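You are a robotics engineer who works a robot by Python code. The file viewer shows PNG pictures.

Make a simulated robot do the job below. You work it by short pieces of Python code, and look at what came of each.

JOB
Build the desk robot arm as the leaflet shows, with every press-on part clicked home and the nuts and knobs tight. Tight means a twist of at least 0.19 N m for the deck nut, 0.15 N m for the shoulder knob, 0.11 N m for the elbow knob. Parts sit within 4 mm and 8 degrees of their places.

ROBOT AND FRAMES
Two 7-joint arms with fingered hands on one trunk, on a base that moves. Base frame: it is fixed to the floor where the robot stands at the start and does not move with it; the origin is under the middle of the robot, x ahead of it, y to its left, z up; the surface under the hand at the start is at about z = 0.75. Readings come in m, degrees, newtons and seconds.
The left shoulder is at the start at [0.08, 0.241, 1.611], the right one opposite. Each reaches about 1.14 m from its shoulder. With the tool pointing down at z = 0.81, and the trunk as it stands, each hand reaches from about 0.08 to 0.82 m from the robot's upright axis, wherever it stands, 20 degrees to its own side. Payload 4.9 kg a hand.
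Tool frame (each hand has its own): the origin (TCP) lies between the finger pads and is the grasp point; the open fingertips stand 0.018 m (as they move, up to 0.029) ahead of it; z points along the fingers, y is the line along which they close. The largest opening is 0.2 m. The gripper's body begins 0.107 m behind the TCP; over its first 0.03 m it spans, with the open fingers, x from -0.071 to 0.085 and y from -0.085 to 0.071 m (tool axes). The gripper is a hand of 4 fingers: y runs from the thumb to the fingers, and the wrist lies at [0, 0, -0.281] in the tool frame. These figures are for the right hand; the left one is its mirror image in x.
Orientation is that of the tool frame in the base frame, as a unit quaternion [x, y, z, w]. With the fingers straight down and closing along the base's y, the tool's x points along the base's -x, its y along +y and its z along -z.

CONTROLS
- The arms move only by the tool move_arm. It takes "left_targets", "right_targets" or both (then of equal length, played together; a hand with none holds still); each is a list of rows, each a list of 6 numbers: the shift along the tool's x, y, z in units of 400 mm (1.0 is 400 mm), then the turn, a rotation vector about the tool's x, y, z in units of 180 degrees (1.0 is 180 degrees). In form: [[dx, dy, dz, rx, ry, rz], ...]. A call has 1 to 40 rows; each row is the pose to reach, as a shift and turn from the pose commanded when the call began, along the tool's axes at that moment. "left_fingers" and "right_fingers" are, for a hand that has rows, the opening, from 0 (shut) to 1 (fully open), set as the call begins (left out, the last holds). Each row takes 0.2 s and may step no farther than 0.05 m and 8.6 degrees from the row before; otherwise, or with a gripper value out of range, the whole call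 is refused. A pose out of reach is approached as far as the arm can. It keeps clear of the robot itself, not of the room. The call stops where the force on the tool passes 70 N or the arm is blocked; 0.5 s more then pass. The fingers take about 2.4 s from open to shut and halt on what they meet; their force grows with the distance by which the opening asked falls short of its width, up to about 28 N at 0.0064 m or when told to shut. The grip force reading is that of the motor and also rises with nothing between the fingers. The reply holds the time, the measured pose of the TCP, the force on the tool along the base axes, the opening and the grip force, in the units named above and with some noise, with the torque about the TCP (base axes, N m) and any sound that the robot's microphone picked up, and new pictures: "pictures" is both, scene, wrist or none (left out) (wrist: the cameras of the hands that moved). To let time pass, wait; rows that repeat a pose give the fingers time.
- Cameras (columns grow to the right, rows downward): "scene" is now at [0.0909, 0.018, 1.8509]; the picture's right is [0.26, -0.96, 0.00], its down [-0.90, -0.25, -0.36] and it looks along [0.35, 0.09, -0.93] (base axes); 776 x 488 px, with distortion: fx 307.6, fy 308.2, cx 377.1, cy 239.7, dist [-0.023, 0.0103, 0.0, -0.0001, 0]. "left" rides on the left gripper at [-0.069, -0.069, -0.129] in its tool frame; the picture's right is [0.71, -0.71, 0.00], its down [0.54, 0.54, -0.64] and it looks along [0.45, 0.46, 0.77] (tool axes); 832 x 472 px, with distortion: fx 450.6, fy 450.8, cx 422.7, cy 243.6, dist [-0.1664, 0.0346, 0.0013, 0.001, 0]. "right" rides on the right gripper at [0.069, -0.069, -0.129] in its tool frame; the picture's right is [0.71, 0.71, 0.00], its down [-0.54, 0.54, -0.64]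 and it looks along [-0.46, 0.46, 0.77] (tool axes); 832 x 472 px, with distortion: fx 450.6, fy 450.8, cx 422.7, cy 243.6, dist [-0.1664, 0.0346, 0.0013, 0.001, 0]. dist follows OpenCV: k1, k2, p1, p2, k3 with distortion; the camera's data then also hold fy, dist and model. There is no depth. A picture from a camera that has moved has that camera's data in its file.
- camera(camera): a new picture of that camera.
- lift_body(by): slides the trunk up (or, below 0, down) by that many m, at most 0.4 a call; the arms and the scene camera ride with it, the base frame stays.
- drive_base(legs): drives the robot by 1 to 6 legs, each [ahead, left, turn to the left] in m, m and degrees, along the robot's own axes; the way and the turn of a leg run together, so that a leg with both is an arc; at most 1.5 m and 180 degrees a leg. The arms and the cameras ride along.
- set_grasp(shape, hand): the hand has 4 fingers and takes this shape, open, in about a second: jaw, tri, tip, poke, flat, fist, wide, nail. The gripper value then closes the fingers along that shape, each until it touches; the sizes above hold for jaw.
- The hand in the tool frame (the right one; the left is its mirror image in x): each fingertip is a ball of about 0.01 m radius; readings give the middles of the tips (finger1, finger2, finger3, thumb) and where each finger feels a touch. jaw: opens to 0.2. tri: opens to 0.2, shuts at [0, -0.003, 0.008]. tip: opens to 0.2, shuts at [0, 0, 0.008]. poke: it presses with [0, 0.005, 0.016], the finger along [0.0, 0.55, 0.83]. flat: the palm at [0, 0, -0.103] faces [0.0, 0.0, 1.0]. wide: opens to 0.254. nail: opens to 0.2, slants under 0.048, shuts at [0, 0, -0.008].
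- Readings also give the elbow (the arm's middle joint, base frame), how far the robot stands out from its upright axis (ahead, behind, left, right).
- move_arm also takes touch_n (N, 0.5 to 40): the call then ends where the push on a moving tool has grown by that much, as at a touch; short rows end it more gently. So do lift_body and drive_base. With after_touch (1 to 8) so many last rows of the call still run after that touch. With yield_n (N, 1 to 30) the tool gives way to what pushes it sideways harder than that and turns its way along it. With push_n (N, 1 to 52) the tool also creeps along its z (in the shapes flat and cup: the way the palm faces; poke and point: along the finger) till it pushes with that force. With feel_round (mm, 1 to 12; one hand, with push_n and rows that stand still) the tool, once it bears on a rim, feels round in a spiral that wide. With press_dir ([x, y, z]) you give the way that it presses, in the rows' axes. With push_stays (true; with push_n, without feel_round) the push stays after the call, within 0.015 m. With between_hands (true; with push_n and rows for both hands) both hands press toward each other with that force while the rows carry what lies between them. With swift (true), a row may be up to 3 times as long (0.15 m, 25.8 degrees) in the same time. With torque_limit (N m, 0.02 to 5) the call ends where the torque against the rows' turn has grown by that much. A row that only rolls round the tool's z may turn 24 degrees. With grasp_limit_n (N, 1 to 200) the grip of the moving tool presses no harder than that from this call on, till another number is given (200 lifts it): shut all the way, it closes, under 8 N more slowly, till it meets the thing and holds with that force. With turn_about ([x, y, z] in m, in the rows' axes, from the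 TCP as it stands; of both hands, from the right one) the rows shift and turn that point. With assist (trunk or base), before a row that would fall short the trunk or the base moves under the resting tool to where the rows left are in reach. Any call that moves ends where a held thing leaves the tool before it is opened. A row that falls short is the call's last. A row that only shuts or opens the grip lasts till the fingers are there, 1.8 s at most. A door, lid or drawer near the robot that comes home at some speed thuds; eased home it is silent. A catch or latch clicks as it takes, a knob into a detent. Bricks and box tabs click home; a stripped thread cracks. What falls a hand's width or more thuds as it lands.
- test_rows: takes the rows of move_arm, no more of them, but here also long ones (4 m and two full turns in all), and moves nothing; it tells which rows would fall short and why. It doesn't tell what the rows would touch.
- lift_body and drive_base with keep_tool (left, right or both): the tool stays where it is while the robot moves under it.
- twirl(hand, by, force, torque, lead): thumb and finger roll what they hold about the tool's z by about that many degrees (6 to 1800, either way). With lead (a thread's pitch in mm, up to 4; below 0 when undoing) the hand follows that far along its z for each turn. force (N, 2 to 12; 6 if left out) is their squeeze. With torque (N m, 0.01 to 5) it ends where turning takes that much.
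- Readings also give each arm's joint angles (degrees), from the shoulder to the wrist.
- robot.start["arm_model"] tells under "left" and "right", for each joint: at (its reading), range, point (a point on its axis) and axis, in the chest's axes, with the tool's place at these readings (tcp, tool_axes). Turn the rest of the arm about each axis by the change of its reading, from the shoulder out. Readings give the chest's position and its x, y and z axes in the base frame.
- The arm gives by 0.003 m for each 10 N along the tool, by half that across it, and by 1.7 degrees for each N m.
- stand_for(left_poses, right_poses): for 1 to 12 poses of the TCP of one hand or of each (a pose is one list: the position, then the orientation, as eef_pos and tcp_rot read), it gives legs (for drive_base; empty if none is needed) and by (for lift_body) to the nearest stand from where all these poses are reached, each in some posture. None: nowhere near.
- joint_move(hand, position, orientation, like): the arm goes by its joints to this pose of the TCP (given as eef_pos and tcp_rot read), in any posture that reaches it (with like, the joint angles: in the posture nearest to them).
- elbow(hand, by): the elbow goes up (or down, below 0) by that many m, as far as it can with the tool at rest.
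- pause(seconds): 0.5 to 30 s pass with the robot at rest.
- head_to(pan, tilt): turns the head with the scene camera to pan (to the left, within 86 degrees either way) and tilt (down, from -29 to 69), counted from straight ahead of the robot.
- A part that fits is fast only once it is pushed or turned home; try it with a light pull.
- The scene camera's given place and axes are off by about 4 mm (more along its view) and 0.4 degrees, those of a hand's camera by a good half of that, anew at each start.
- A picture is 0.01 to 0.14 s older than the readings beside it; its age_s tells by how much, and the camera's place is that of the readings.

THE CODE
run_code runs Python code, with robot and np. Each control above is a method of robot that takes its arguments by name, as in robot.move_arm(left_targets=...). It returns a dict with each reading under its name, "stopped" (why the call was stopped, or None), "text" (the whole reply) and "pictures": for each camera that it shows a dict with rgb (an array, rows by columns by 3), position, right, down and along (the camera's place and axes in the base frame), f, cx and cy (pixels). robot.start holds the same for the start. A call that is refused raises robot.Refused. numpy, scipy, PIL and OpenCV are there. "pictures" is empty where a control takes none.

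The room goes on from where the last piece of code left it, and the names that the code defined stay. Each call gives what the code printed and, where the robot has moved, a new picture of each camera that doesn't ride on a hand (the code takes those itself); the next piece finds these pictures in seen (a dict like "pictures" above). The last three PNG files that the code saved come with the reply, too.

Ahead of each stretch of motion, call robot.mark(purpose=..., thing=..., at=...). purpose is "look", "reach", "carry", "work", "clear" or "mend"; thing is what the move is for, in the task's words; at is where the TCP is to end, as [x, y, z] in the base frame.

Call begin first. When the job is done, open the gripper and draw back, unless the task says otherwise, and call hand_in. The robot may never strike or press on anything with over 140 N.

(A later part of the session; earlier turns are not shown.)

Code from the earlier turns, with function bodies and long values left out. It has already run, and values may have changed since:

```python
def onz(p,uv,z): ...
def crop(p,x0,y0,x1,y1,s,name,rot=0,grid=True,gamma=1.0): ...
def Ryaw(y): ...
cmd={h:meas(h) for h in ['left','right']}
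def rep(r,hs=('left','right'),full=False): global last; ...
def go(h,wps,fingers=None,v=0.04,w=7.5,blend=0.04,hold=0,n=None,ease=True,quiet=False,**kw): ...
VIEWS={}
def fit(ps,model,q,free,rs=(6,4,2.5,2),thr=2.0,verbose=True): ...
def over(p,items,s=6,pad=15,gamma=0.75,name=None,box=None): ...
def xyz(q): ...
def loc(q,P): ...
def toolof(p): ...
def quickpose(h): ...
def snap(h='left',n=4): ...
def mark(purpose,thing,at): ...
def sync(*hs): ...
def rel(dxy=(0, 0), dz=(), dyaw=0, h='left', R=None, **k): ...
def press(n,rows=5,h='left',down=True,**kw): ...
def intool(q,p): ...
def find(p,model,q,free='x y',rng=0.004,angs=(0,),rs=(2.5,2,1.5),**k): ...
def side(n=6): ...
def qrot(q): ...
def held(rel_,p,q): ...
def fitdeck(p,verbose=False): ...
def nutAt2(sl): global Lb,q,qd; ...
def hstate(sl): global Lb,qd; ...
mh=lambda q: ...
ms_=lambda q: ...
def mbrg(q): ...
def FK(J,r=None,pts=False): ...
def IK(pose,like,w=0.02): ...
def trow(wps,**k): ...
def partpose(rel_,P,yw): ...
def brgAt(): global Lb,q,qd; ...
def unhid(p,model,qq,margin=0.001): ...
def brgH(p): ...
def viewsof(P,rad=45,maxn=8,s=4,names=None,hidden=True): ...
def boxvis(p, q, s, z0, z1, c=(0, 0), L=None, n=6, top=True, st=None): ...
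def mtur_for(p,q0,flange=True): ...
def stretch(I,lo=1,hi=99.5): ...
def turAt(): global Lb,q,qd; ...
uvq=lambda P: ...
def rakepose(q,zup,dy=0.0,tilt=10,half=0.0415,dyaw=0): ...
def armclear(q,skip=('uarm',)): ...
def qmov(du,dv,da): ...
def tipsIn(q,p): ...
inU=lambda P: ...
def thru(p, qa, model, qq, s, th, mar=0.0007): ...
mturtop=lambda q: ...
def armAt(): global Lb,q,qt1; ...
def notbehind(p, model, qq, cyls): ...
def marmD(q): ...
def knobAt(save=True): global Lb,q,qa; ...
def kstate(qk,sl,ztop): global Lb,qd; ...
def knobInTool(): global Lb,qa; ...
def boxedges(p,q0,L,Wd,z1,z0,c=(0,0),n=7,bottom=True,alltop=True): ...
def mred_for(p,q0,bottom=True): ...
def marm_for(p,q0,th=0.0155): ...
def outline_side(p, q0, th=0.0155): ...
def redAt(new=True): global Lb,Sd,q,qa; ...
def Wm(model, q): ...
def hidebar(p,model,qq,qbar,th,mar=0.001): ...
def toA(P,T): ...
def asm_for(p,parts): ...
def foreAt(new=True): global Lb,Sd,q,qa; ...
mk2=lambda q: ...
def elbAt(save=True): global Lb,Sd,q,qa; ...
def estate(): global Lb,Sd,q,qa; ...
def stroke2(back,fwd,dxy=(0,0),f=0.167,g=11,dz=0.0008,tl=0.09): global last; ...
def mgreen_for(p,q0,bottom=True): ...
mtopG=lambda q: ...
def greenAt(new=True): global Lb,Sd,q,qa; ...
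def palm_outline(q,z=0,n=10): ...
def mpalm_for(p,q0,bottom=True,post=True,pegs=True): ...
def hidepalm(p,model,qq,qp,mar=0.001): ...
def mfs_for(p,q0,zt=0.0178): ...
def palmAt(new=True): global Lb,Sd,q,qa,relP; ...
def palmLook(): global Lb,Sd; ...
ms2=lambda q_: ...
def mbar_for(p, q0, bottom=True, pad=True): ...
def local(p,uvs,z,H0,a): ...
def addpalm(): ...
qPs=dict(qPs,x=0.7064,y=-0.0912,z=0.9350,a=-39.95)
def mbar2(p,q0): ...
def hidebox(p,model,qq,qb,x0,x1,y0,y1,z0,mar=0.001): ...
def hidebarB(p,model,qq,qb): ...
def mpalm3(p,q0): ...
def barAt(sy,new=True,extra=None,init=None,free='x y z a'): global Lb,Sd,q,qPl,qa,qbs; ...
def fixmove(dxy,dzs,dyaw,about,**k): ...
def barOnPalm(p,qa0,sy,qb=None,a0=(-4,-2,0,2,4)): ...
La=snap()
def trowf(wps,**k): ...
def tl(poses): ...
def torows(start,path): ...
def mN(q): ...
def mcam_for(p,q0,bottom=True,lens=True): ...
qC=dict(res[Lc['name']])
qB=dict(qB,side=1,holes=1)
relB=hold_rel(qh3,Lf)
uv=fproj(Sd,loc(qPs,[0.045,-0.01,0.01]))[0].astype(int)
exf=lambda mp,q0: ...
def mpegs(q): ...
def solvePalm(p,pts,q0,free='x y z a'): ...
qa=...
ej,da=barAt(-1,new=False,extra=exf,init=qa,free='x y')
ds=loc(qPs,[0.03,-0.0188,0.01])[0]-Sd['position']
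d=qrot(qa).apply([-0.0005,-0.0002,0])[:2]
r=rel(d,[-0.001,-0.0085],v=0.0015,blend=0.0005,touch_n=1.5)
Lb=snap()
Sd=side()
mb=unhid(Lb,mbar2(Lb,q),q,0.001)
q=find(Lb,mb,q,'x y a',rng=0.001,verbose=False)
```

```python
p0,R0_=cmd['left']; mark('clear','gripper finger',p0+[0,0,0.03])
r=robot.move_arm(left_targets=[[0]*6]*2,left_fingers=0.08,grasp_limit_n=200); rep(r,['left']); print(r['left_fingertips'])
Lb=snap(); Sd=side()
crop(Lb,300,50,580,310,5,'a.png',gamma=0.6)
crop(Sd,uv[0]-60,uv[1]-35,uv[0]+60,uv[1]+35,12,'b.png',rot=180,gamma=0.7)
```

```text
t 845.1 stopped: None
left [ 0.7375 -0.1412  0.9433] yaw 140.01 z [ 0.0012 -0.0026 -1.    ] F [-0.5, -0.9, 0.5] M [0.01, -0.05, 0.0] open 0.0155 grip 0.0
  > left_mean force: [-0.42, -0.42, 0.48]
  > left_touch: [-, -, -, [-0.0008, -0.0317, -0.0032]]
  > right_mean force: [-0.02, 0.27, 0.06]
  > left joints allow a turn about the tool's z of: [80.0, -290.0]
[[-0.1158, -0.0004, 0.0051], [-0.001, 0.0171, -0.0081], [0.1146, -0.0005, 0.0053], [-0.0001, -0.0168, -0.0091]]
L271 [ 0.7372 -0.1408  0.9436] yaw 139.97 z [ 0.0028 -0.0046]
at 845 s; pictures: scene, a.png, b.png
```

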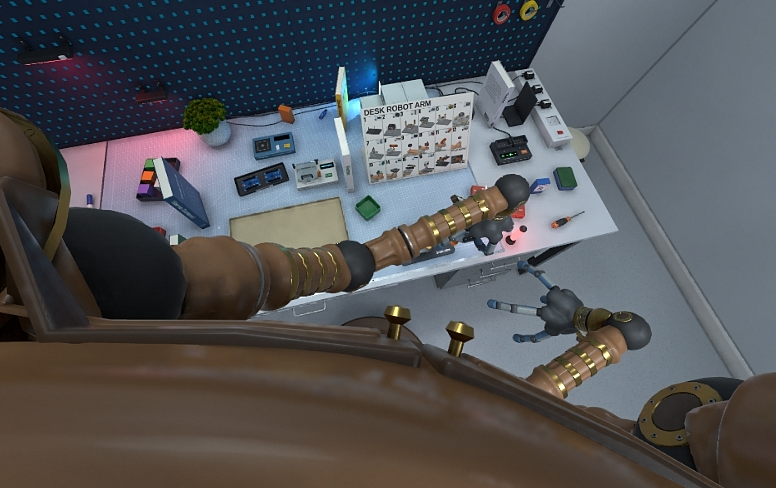

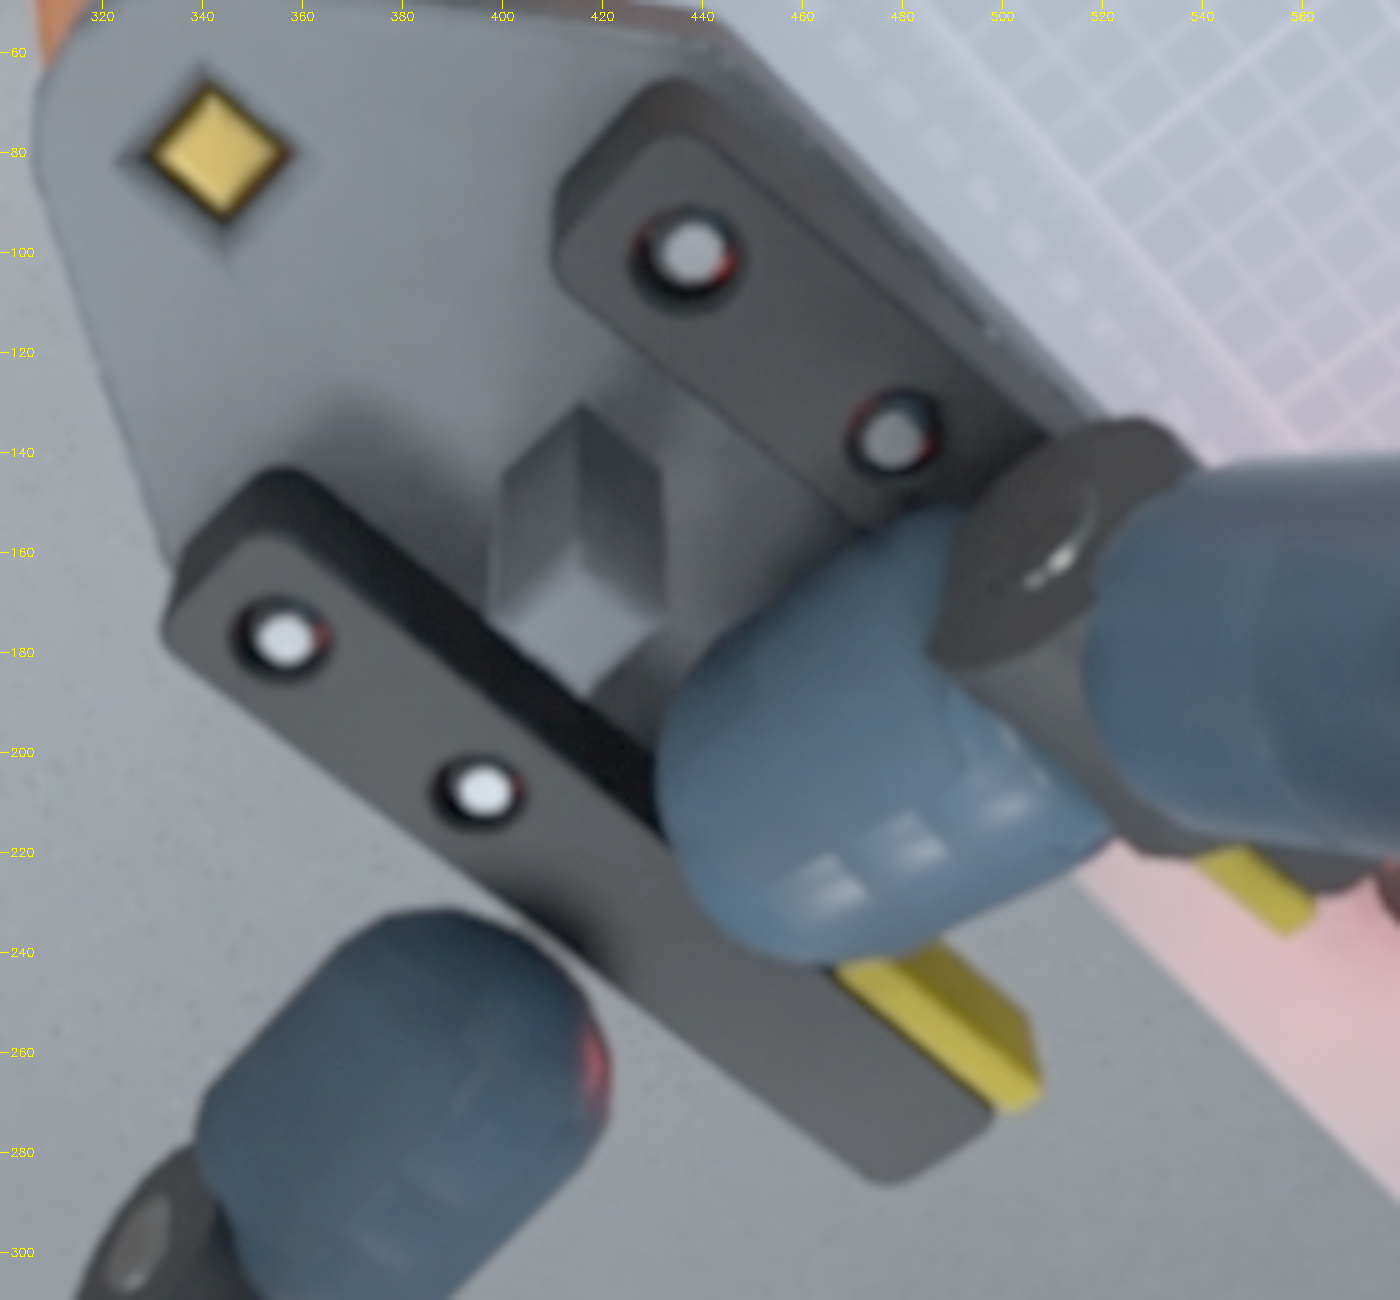

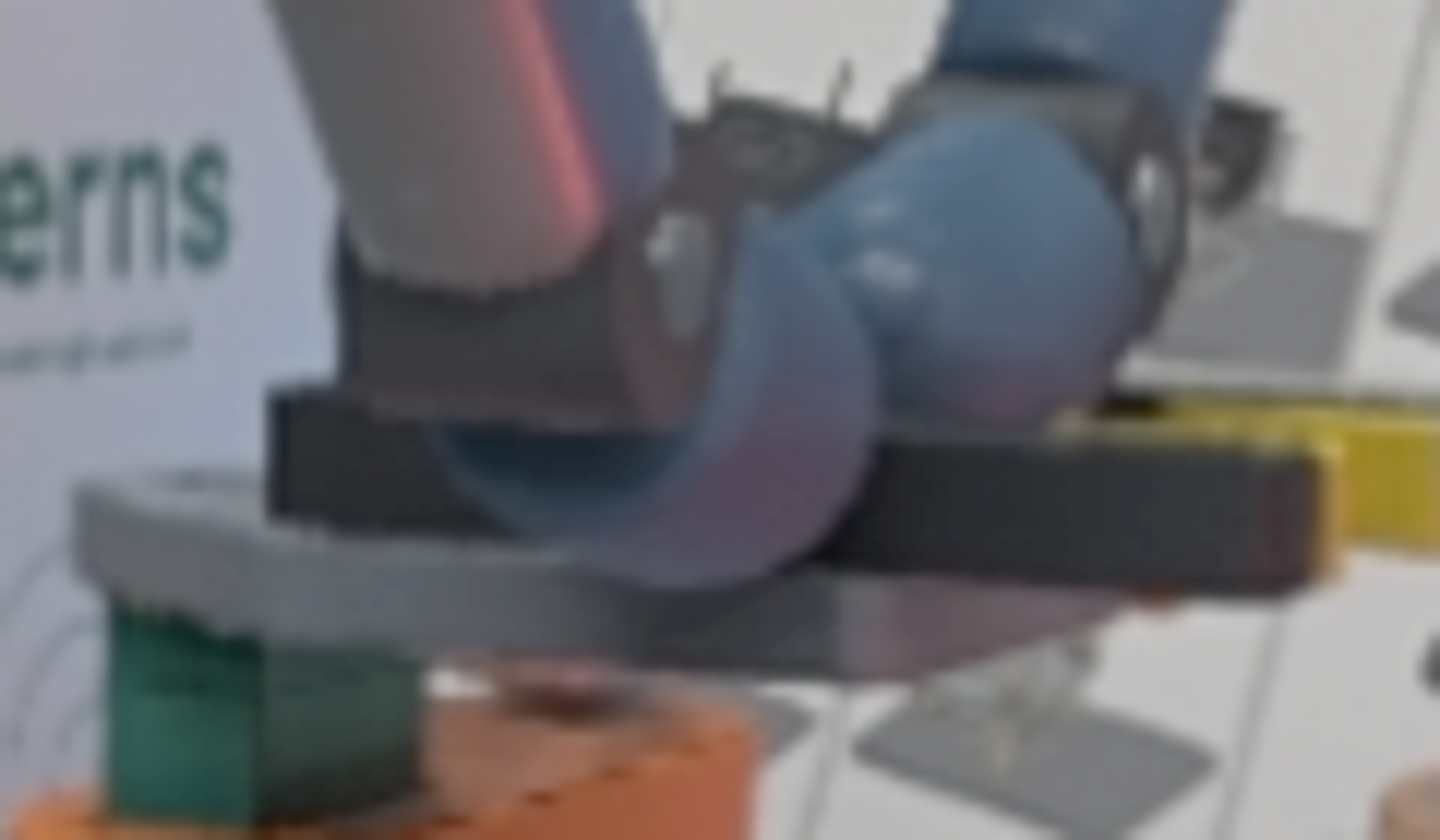

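```python
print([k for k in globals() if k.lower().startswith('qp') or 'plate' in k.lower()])
for z in (0.752,0.758):
    print(z,qrot(qPs).inv().apply(onz(La,[[232,183+0],[330,166],[400,100],[432,80],[460,100],[500,142],[583,225]],z)-xyz(qPs))[:,:2]*1000)
qq,mb,qa2,mp=barOnPalm(Lb,qa,-1,qb=qB,a0=(-1,0,1))
```

```text
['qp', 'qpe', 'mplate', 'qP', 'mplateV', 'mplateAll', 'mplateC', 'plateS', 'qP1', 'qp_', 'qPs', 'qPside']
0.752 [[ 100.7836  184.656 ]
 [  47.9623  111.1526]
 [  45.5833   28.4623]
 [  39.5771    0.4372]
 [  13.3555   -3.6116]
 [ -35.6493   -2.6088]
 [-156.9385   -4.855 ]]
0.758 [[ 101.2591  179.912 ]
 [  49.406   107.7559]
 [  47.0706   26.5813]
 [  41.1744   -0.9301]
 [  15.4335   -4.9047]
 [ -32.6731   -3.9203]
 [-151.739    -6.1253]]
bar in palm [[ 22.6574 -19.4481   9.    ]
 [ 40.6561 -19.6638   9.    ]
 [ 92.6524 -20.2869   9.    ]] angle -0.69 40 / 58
at 845 s; pictures: none, as the robot has not moved
```

```python
t,Rt=toolof(Lb); print(tipsIn(qa,Lb))
T=tipsIn(qa,Lb)/1000; mid=(T[1]+T[3])/2
d=qrot(qa).apply([0.0327-mid[0],0.0005-mid[1],0])[:2]; print(d)
p0,R0_=cmd['left']; mark('work','gripper fingers',[p0[0]+d[0],p0[1]+d[1],0.946])
dy=qrot(qa).apply([0,0.0005-mid[1],0])[:2]
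wp=[(p0+[0,0,0.012],R0_),(p0+[dy[0]*0.9,dy[1]*0.9,0.016],R0_),(p0+[d[0],d[1],0.015],R0_),(p0+[d[0],d[1],0.007],R0_)]
r=go('left',wp,fingers=0.098,v=0.012,blend=0.006)
Lb=snap(); Sd=side(); print(tipsIn(qa,Lb))
over(Lb,[(mpegs,qa)],s=5,box=(300,90,580,350),gamma=0.6,name='a.png')
crop(Sd,uv[0]-60,uv[1]-35,uv[0]+60,uv[1]+35,12,'b.png',rot=180,gamma=0.7)
```

```text
[[-60.5 -17.4   2.9]
 [ 54.2 -35.2  16.7]
 [169.9 -17.8   3.9]
 [ 55.1  -1.3  17.6]]
[-0.0048  0.0285]
t 847.0 stopped: None
left [ 0.733  -0.1124  0.9499] yaw 139.87 z [-0.0019  0.0007 -1.    ] F [-0.2, 0.0, 0.2] M [-0.02, 0.01, -0.02] open 0.0196 grip 0.0
  > left joints allow a turn about the tool's z of: [110.0, -290.0]
L272 [ 0.7328 -0.1125  0.9492] yaw 139.86 z [-0.0014  0.0011]
[[-110.4    1.7   25. ]
 [  33.4  -18.1   23.1]
 [ 179.5    0.2   26.8]
 [  34.4   19.7   21.9]]
at 847 s; pictures: scene, a.png, b.png
```

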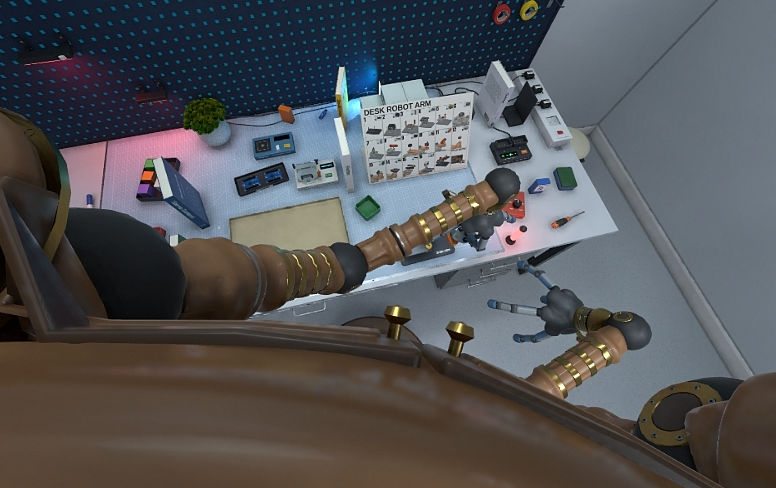

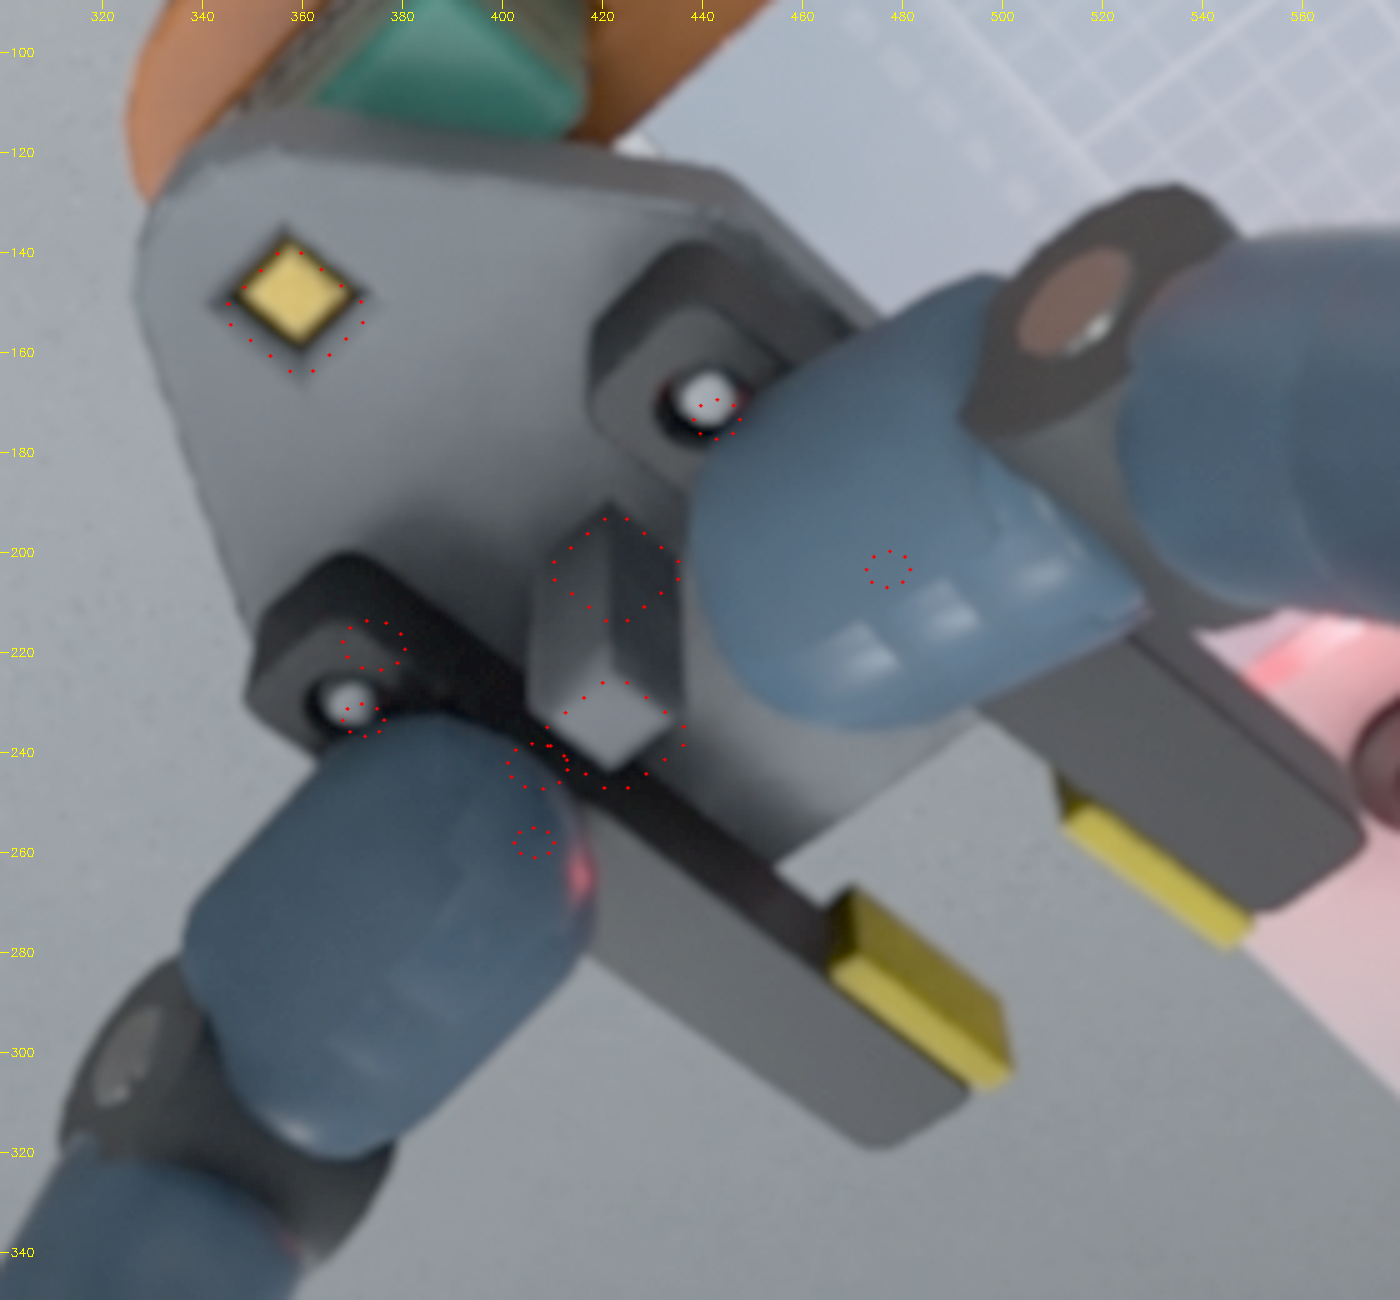

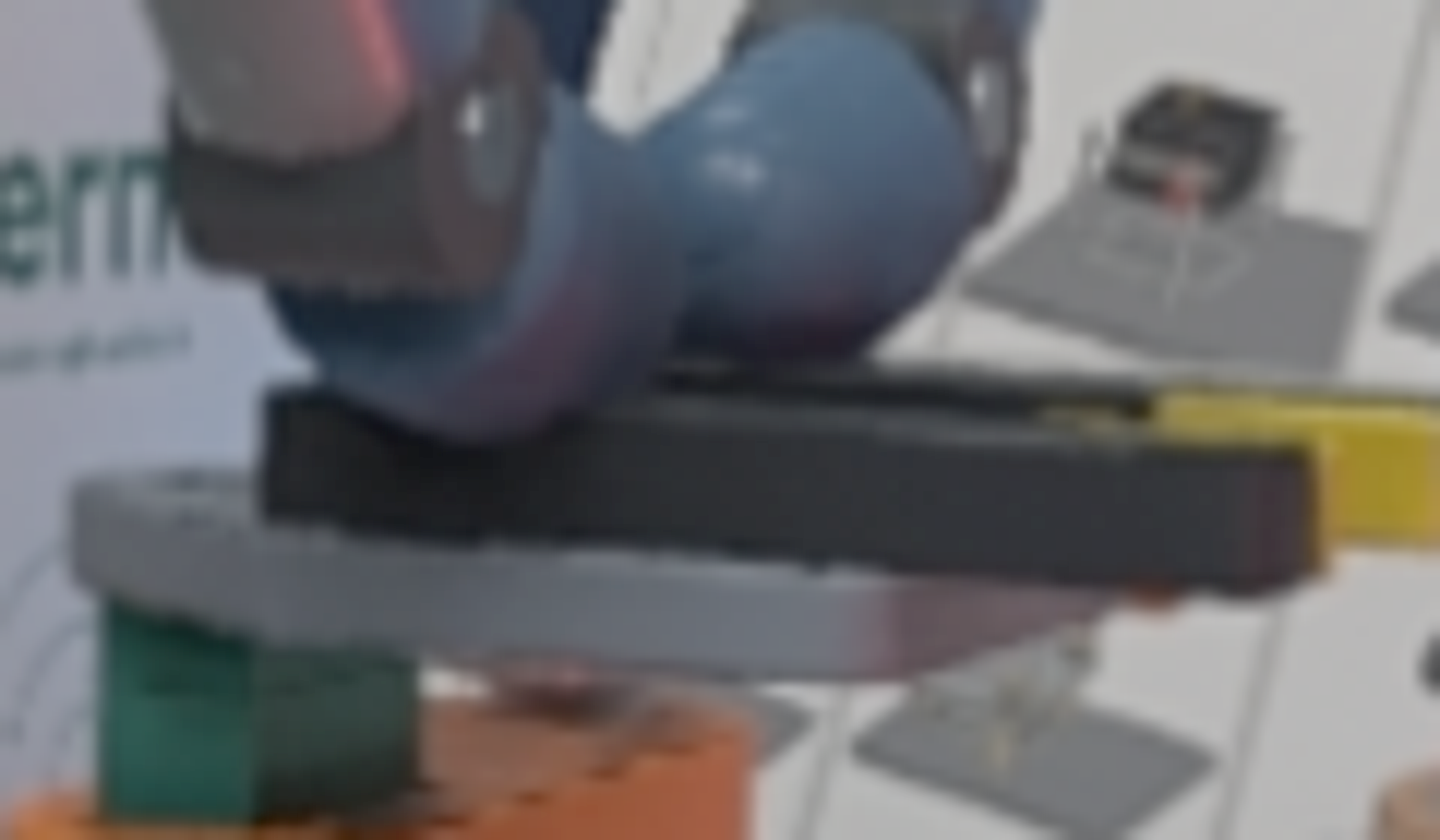

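```python
r=press(6,rows=3); print(r['left_touch'])
r=press(22,rows=5); print(r['left_touch'],r['left_fingertips'])
Lb=snap(); Sd=side()
over(Lb,[(mpegs,qa)],s=5,box=(300,90,580,350),gamma=0.6,name='a.png')
crop(Sd,uv[0]-60,uv[1]-35,uv[0]+60,uv[1]+35,12,'b.png',rot=180,gamma=0.7)
```

```text
t 847.9 stopped: None
left [ 0.7327 -0.1131  0.9464] yaw 139.87 z [ 0.0007  0.0019 -1.    ] F [0.1, 1.6, 5.9] M [0.02, 0.0, 0.01] open 0.0202 grip 0.1
  > left_mean force: [0.36, -0.02, 2.2]
  > left_touch: [-, [0.0003, 0.019, 0.0007], -, [0.0014, -0.0191, 0.0009]]
  > right_mean force: [-0.03, 0.15, -0.02]
  > left joints allow a turn about the tool's z of: [110.0, -290.0]
moved mm [ 0.9582 -0.6198 -1.2935]
[None, [0.0003, 0.019, 0.0007], None, [0.0014, -0.0191, 0.0009]]
t 849.4 stopped: None
left [ 0.7344 -0.1119  0.9453] yaw 140.01 z [ 0.0044  0.0005 -1.    ] F [-1.8, 1.7, 21.8] M [0.07, -0.06, 0.02] open 0.0202 grip 0.2
  > left_mean force: [-1.69, 1.0, 18.89]
  > left_touch: [-, [-0.0003, 0.0182, 0.0003], -, [0.0005, -0.0178, 0.0003]]
  > right_mean force: [0.07, 0.06, -0.02]
  > left joints allow a turn about the tool's z of: [110.0, -290.0]
moved mm [ 1.4281  0.3237 -1.4004]
[None, [-0.0003, 0.0182, 0.0003], None, [0.0005, -0.0178, 0.0003]] [[-0.1427, 0.0, -0.0102], [0.0002, 0.018, -0.0091], [0.1458, 0.0, -0.0129], [0.0002, -0.0179, -0.0091]]
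L273 [ 0.7352 -0.1128  0.9465] yaw 139.98 z [ 0.0038 -0.0006]
at 849 s; pictures: scene, a.png, b.png
```

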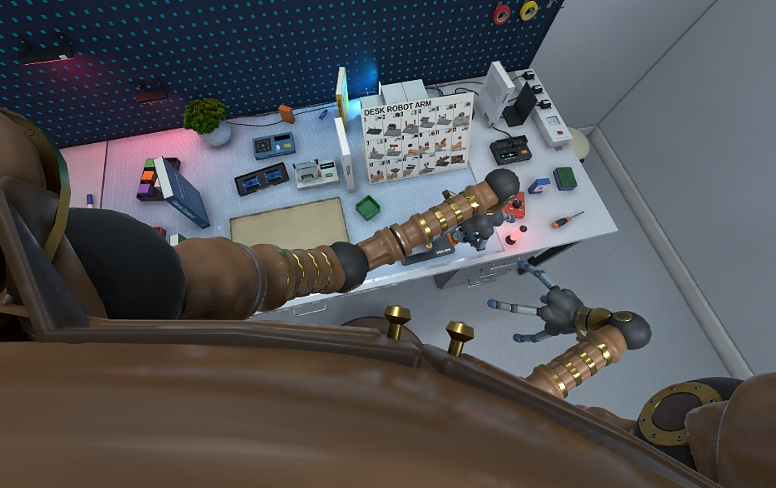

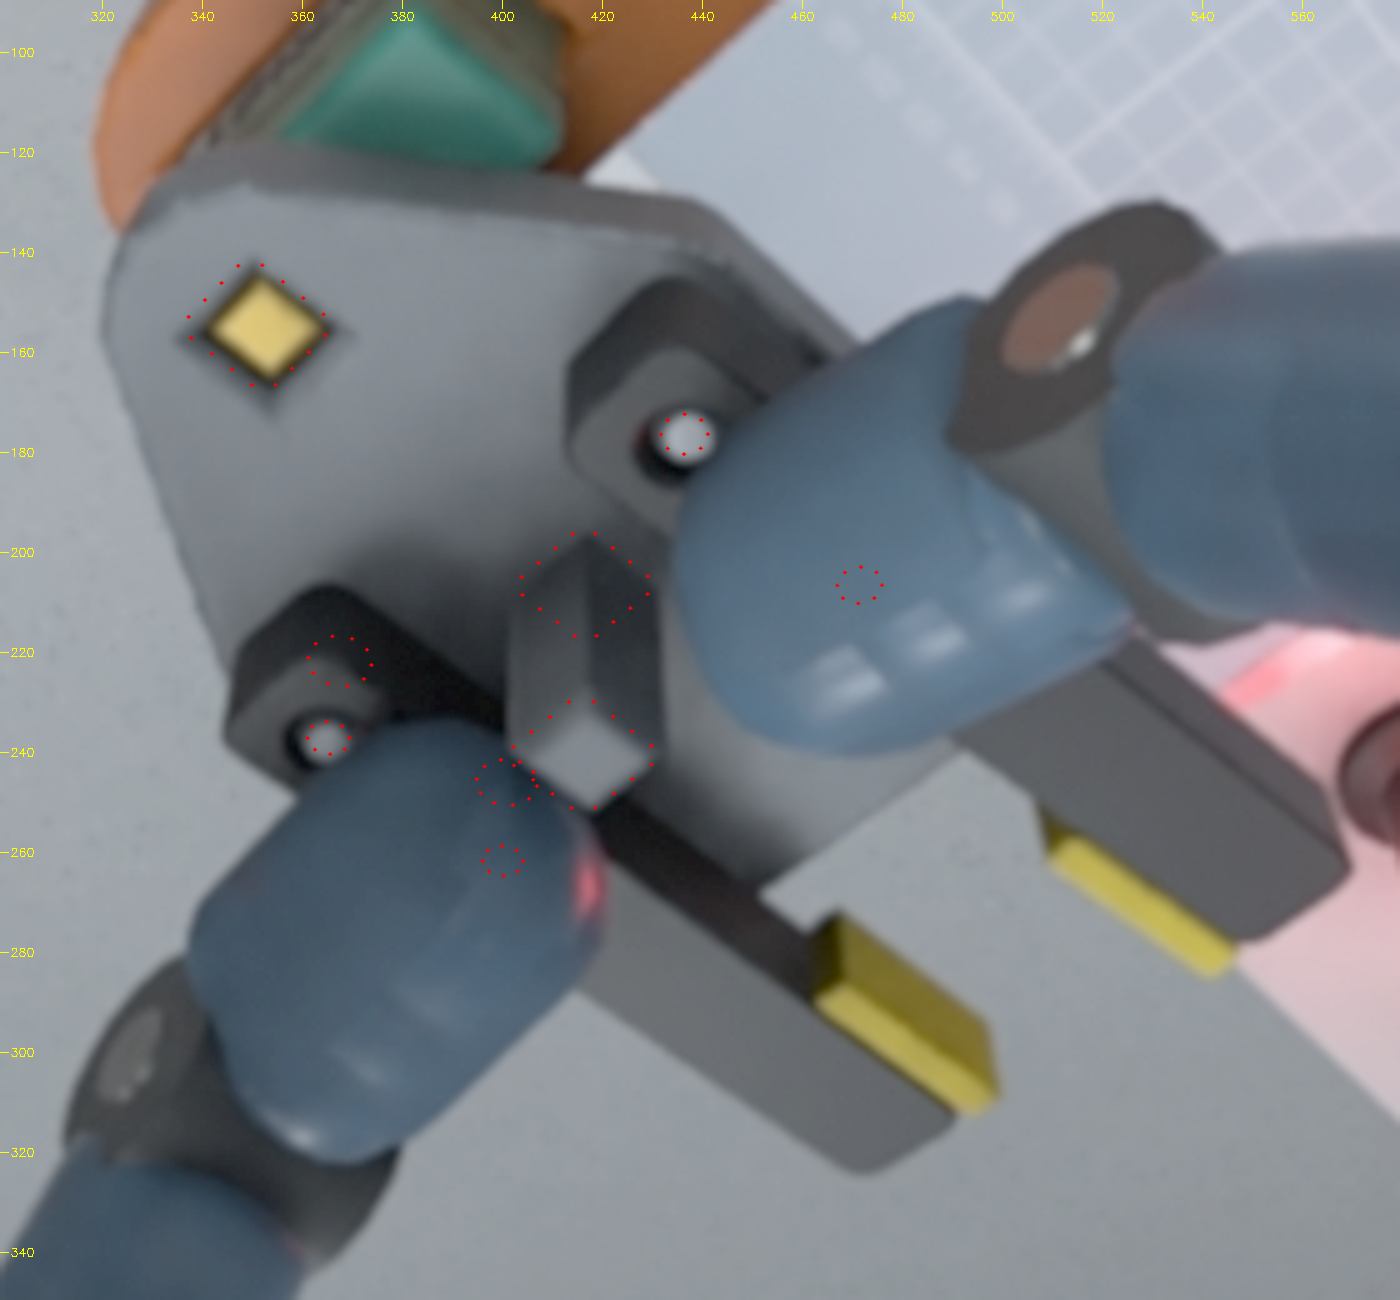

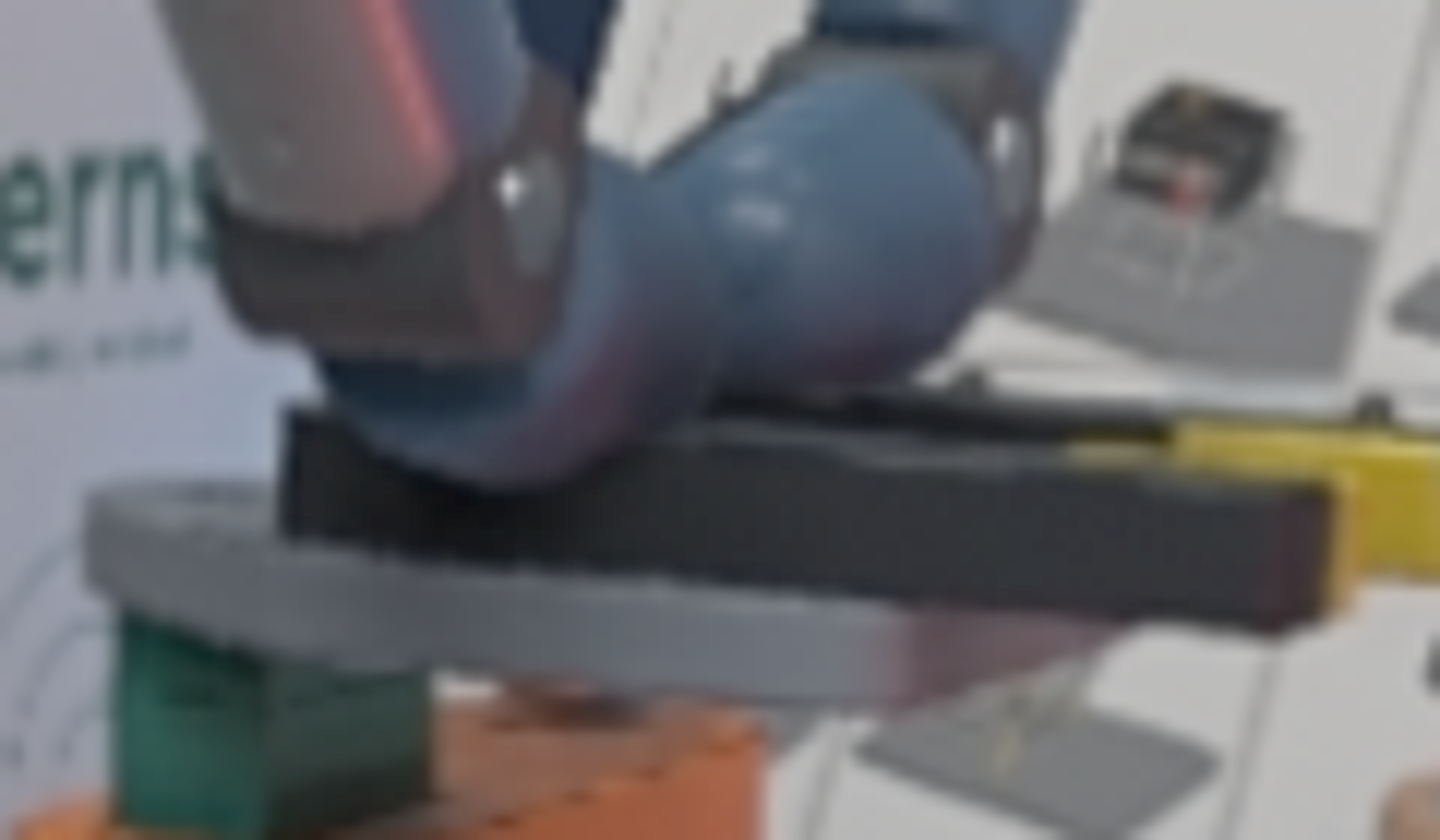

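```python
ex3=qrot(qPs).apply([1,0,0]); p0,R0_=quickpose('left')
rv=R0_.inv().apply(ex3)*2.5/180
rows=[[0,0,0,*map(float,rv*k)] for k in (0.35,0.7,1,1,1)]
r=robot.move_arm(left_targets=rows,push_n=22,press_dir=[float(x) for x in R0_.inv().apply([0,0,-1])]); rep(r,['left']); cmd['left']=quickpose('left')
Mx=np.dot(r['left_moment'],ex3); Fz=r['left_force'][2]; print('far, near N',(Fz+Mx/0.018)/2,(Fz-Mx/0.018)/2)
Sd=side(); crop(Sd,uv[0]-60,uv[1]-35,uv[0]+60,uv[1]+35,12,'b.png',rot=180,gamma=0.7)
```

```text
t 850.9 stopped: None
left [ 0.7352 -0.1142  0.9454] yaw 139.87 z [ 0.0318  0.0288 -0.9991] F [-0.8, 0.2, 22.0] M [0.02, 0.06, -0.01] open 0.0195 grip 0.0
  > left_mean force: [-1.5, 0.39, 22.52]
  > left_touch: [-, [0.0, 0.0181, 0.0002], -, [-0.0018, -0.0147, 0.0008]]
  > right_mean force: [0.06, 0.11, -0.03]
  > left joints allow a turn about the tool's z of: [110.0, -290.0]
far, near N 10.355693607768323 11.644306392231677
at 851 s; pictures: scene, b.png
```

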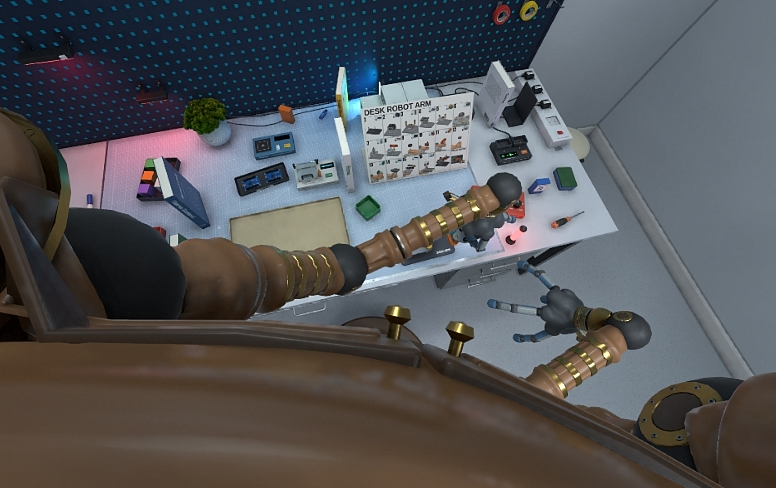

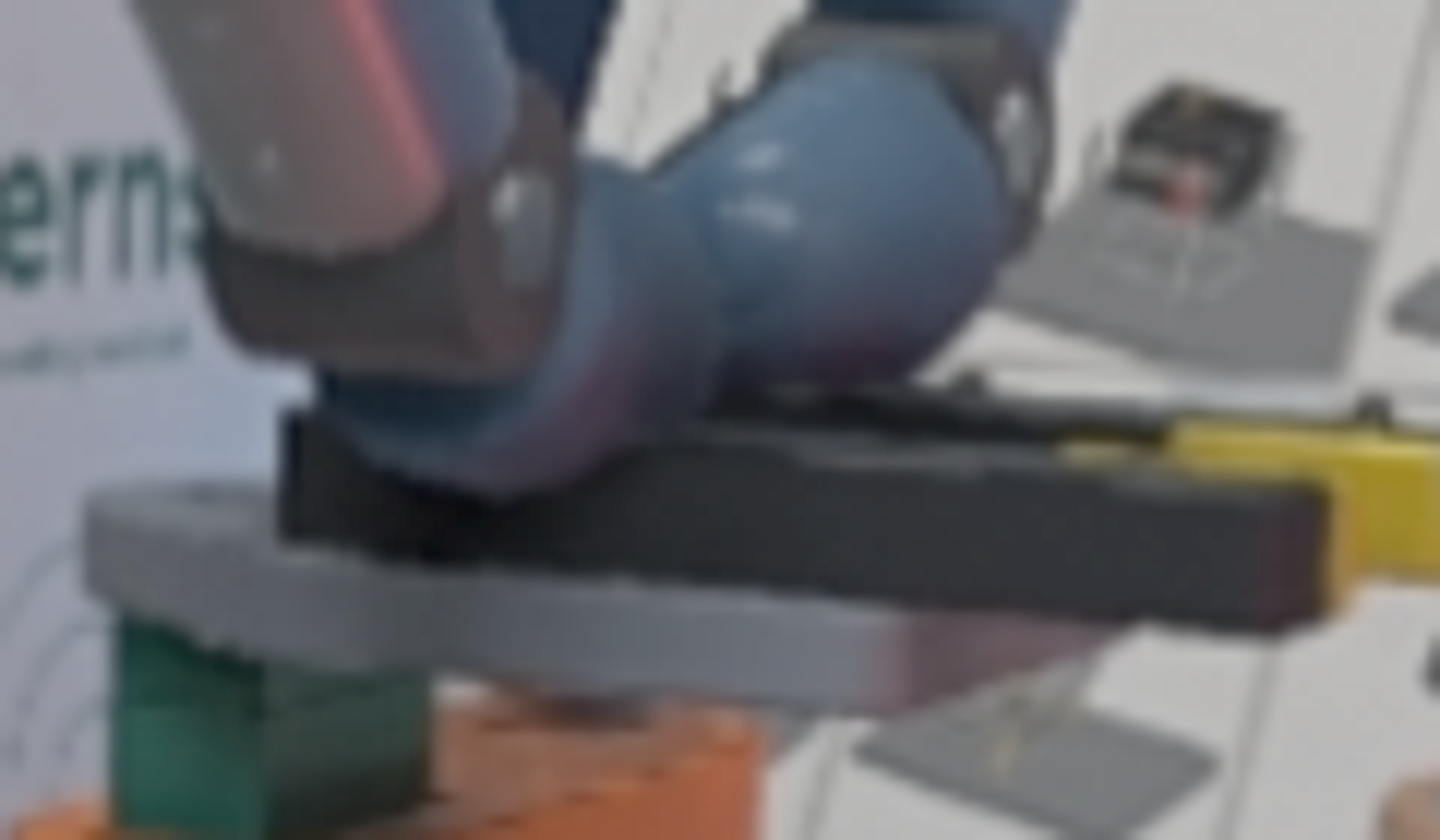

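```python
p0,R0_=cmd['left']; mark('clear','gripper fingers',p0+[0,0,0.045])
r=go('left',[(p0+[0,0,0.014],R0_),(p0+[-0.002,0.002,0.05],Ryaw(-220))],v=0.014,blend=0.005); sync('left')
Lg=snap(); Sd=side(); SdBars=Sd
over(Lg,[(mpegs,qa)],s=6,box=(320,70,560,290),gamma=0.6,name='a.png')
crop(Sd,uv[0]-70,uv[1]-35,uv[0]+60,uv[1]+35,11,'b.png',rot=180,gamma=0.7)
p=VIEWS['L145']; m=unhid(p,mcam_for(p,qC,lens=False),qC,0.002); q145=find(p,m,qC,'x y a',rng=0.003)
q145=fit(p,mcam_for(p,q145),dict(q145,rl=0.006),'hl zl rl',rs=(3,2,1.5))
over(p,[(mcam_for(p,q145),q145)],s=8,gamma=0.6,name='c.png')
```

```text
t 852.8 stopped: None
left [ 0.7308 -0.1124  0.9877] yaw 139.87 z [-0.0024  0.0051 -1.    ] F [0.1, 0.0, 0.3] M [-0.04, 0.0, 0.0] open 0.019 grip 0.2
  > left joints allow a turn about the tool's z of: [110.0, -290.0]
L274 [ 0.7327 -0.1124  0.9876] yaw 139.83 z [-0.0024  0.0063]
{'x': 0.29203, 'y': 0.34169, 'z': 0.776, 'a': 130.89, 'L': 0.02408, 'W': 0.04585, 'H': 0.02353, 'zl': -0.011, 'hl': 0.005, 'rl': 0.007, 'tx': 0, 'ty': 0} n 26 / 40 med 0.14 in 0.96
{'x': 0.29203, 'y': 0.34169, 'z': 0.776, 'a': 130.89, 'L': 0.02408, 'W': 0.04585, 'H': 0.02353, 'zl': -0.0103, 'hl': 0.00662, 'rl': 0.00585, 'tx': 0, 'ty': 0} n 62 / 86 med 0.19 in 0.81
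at 853 s; pictures: scene, a.png, b.png, c.png
```

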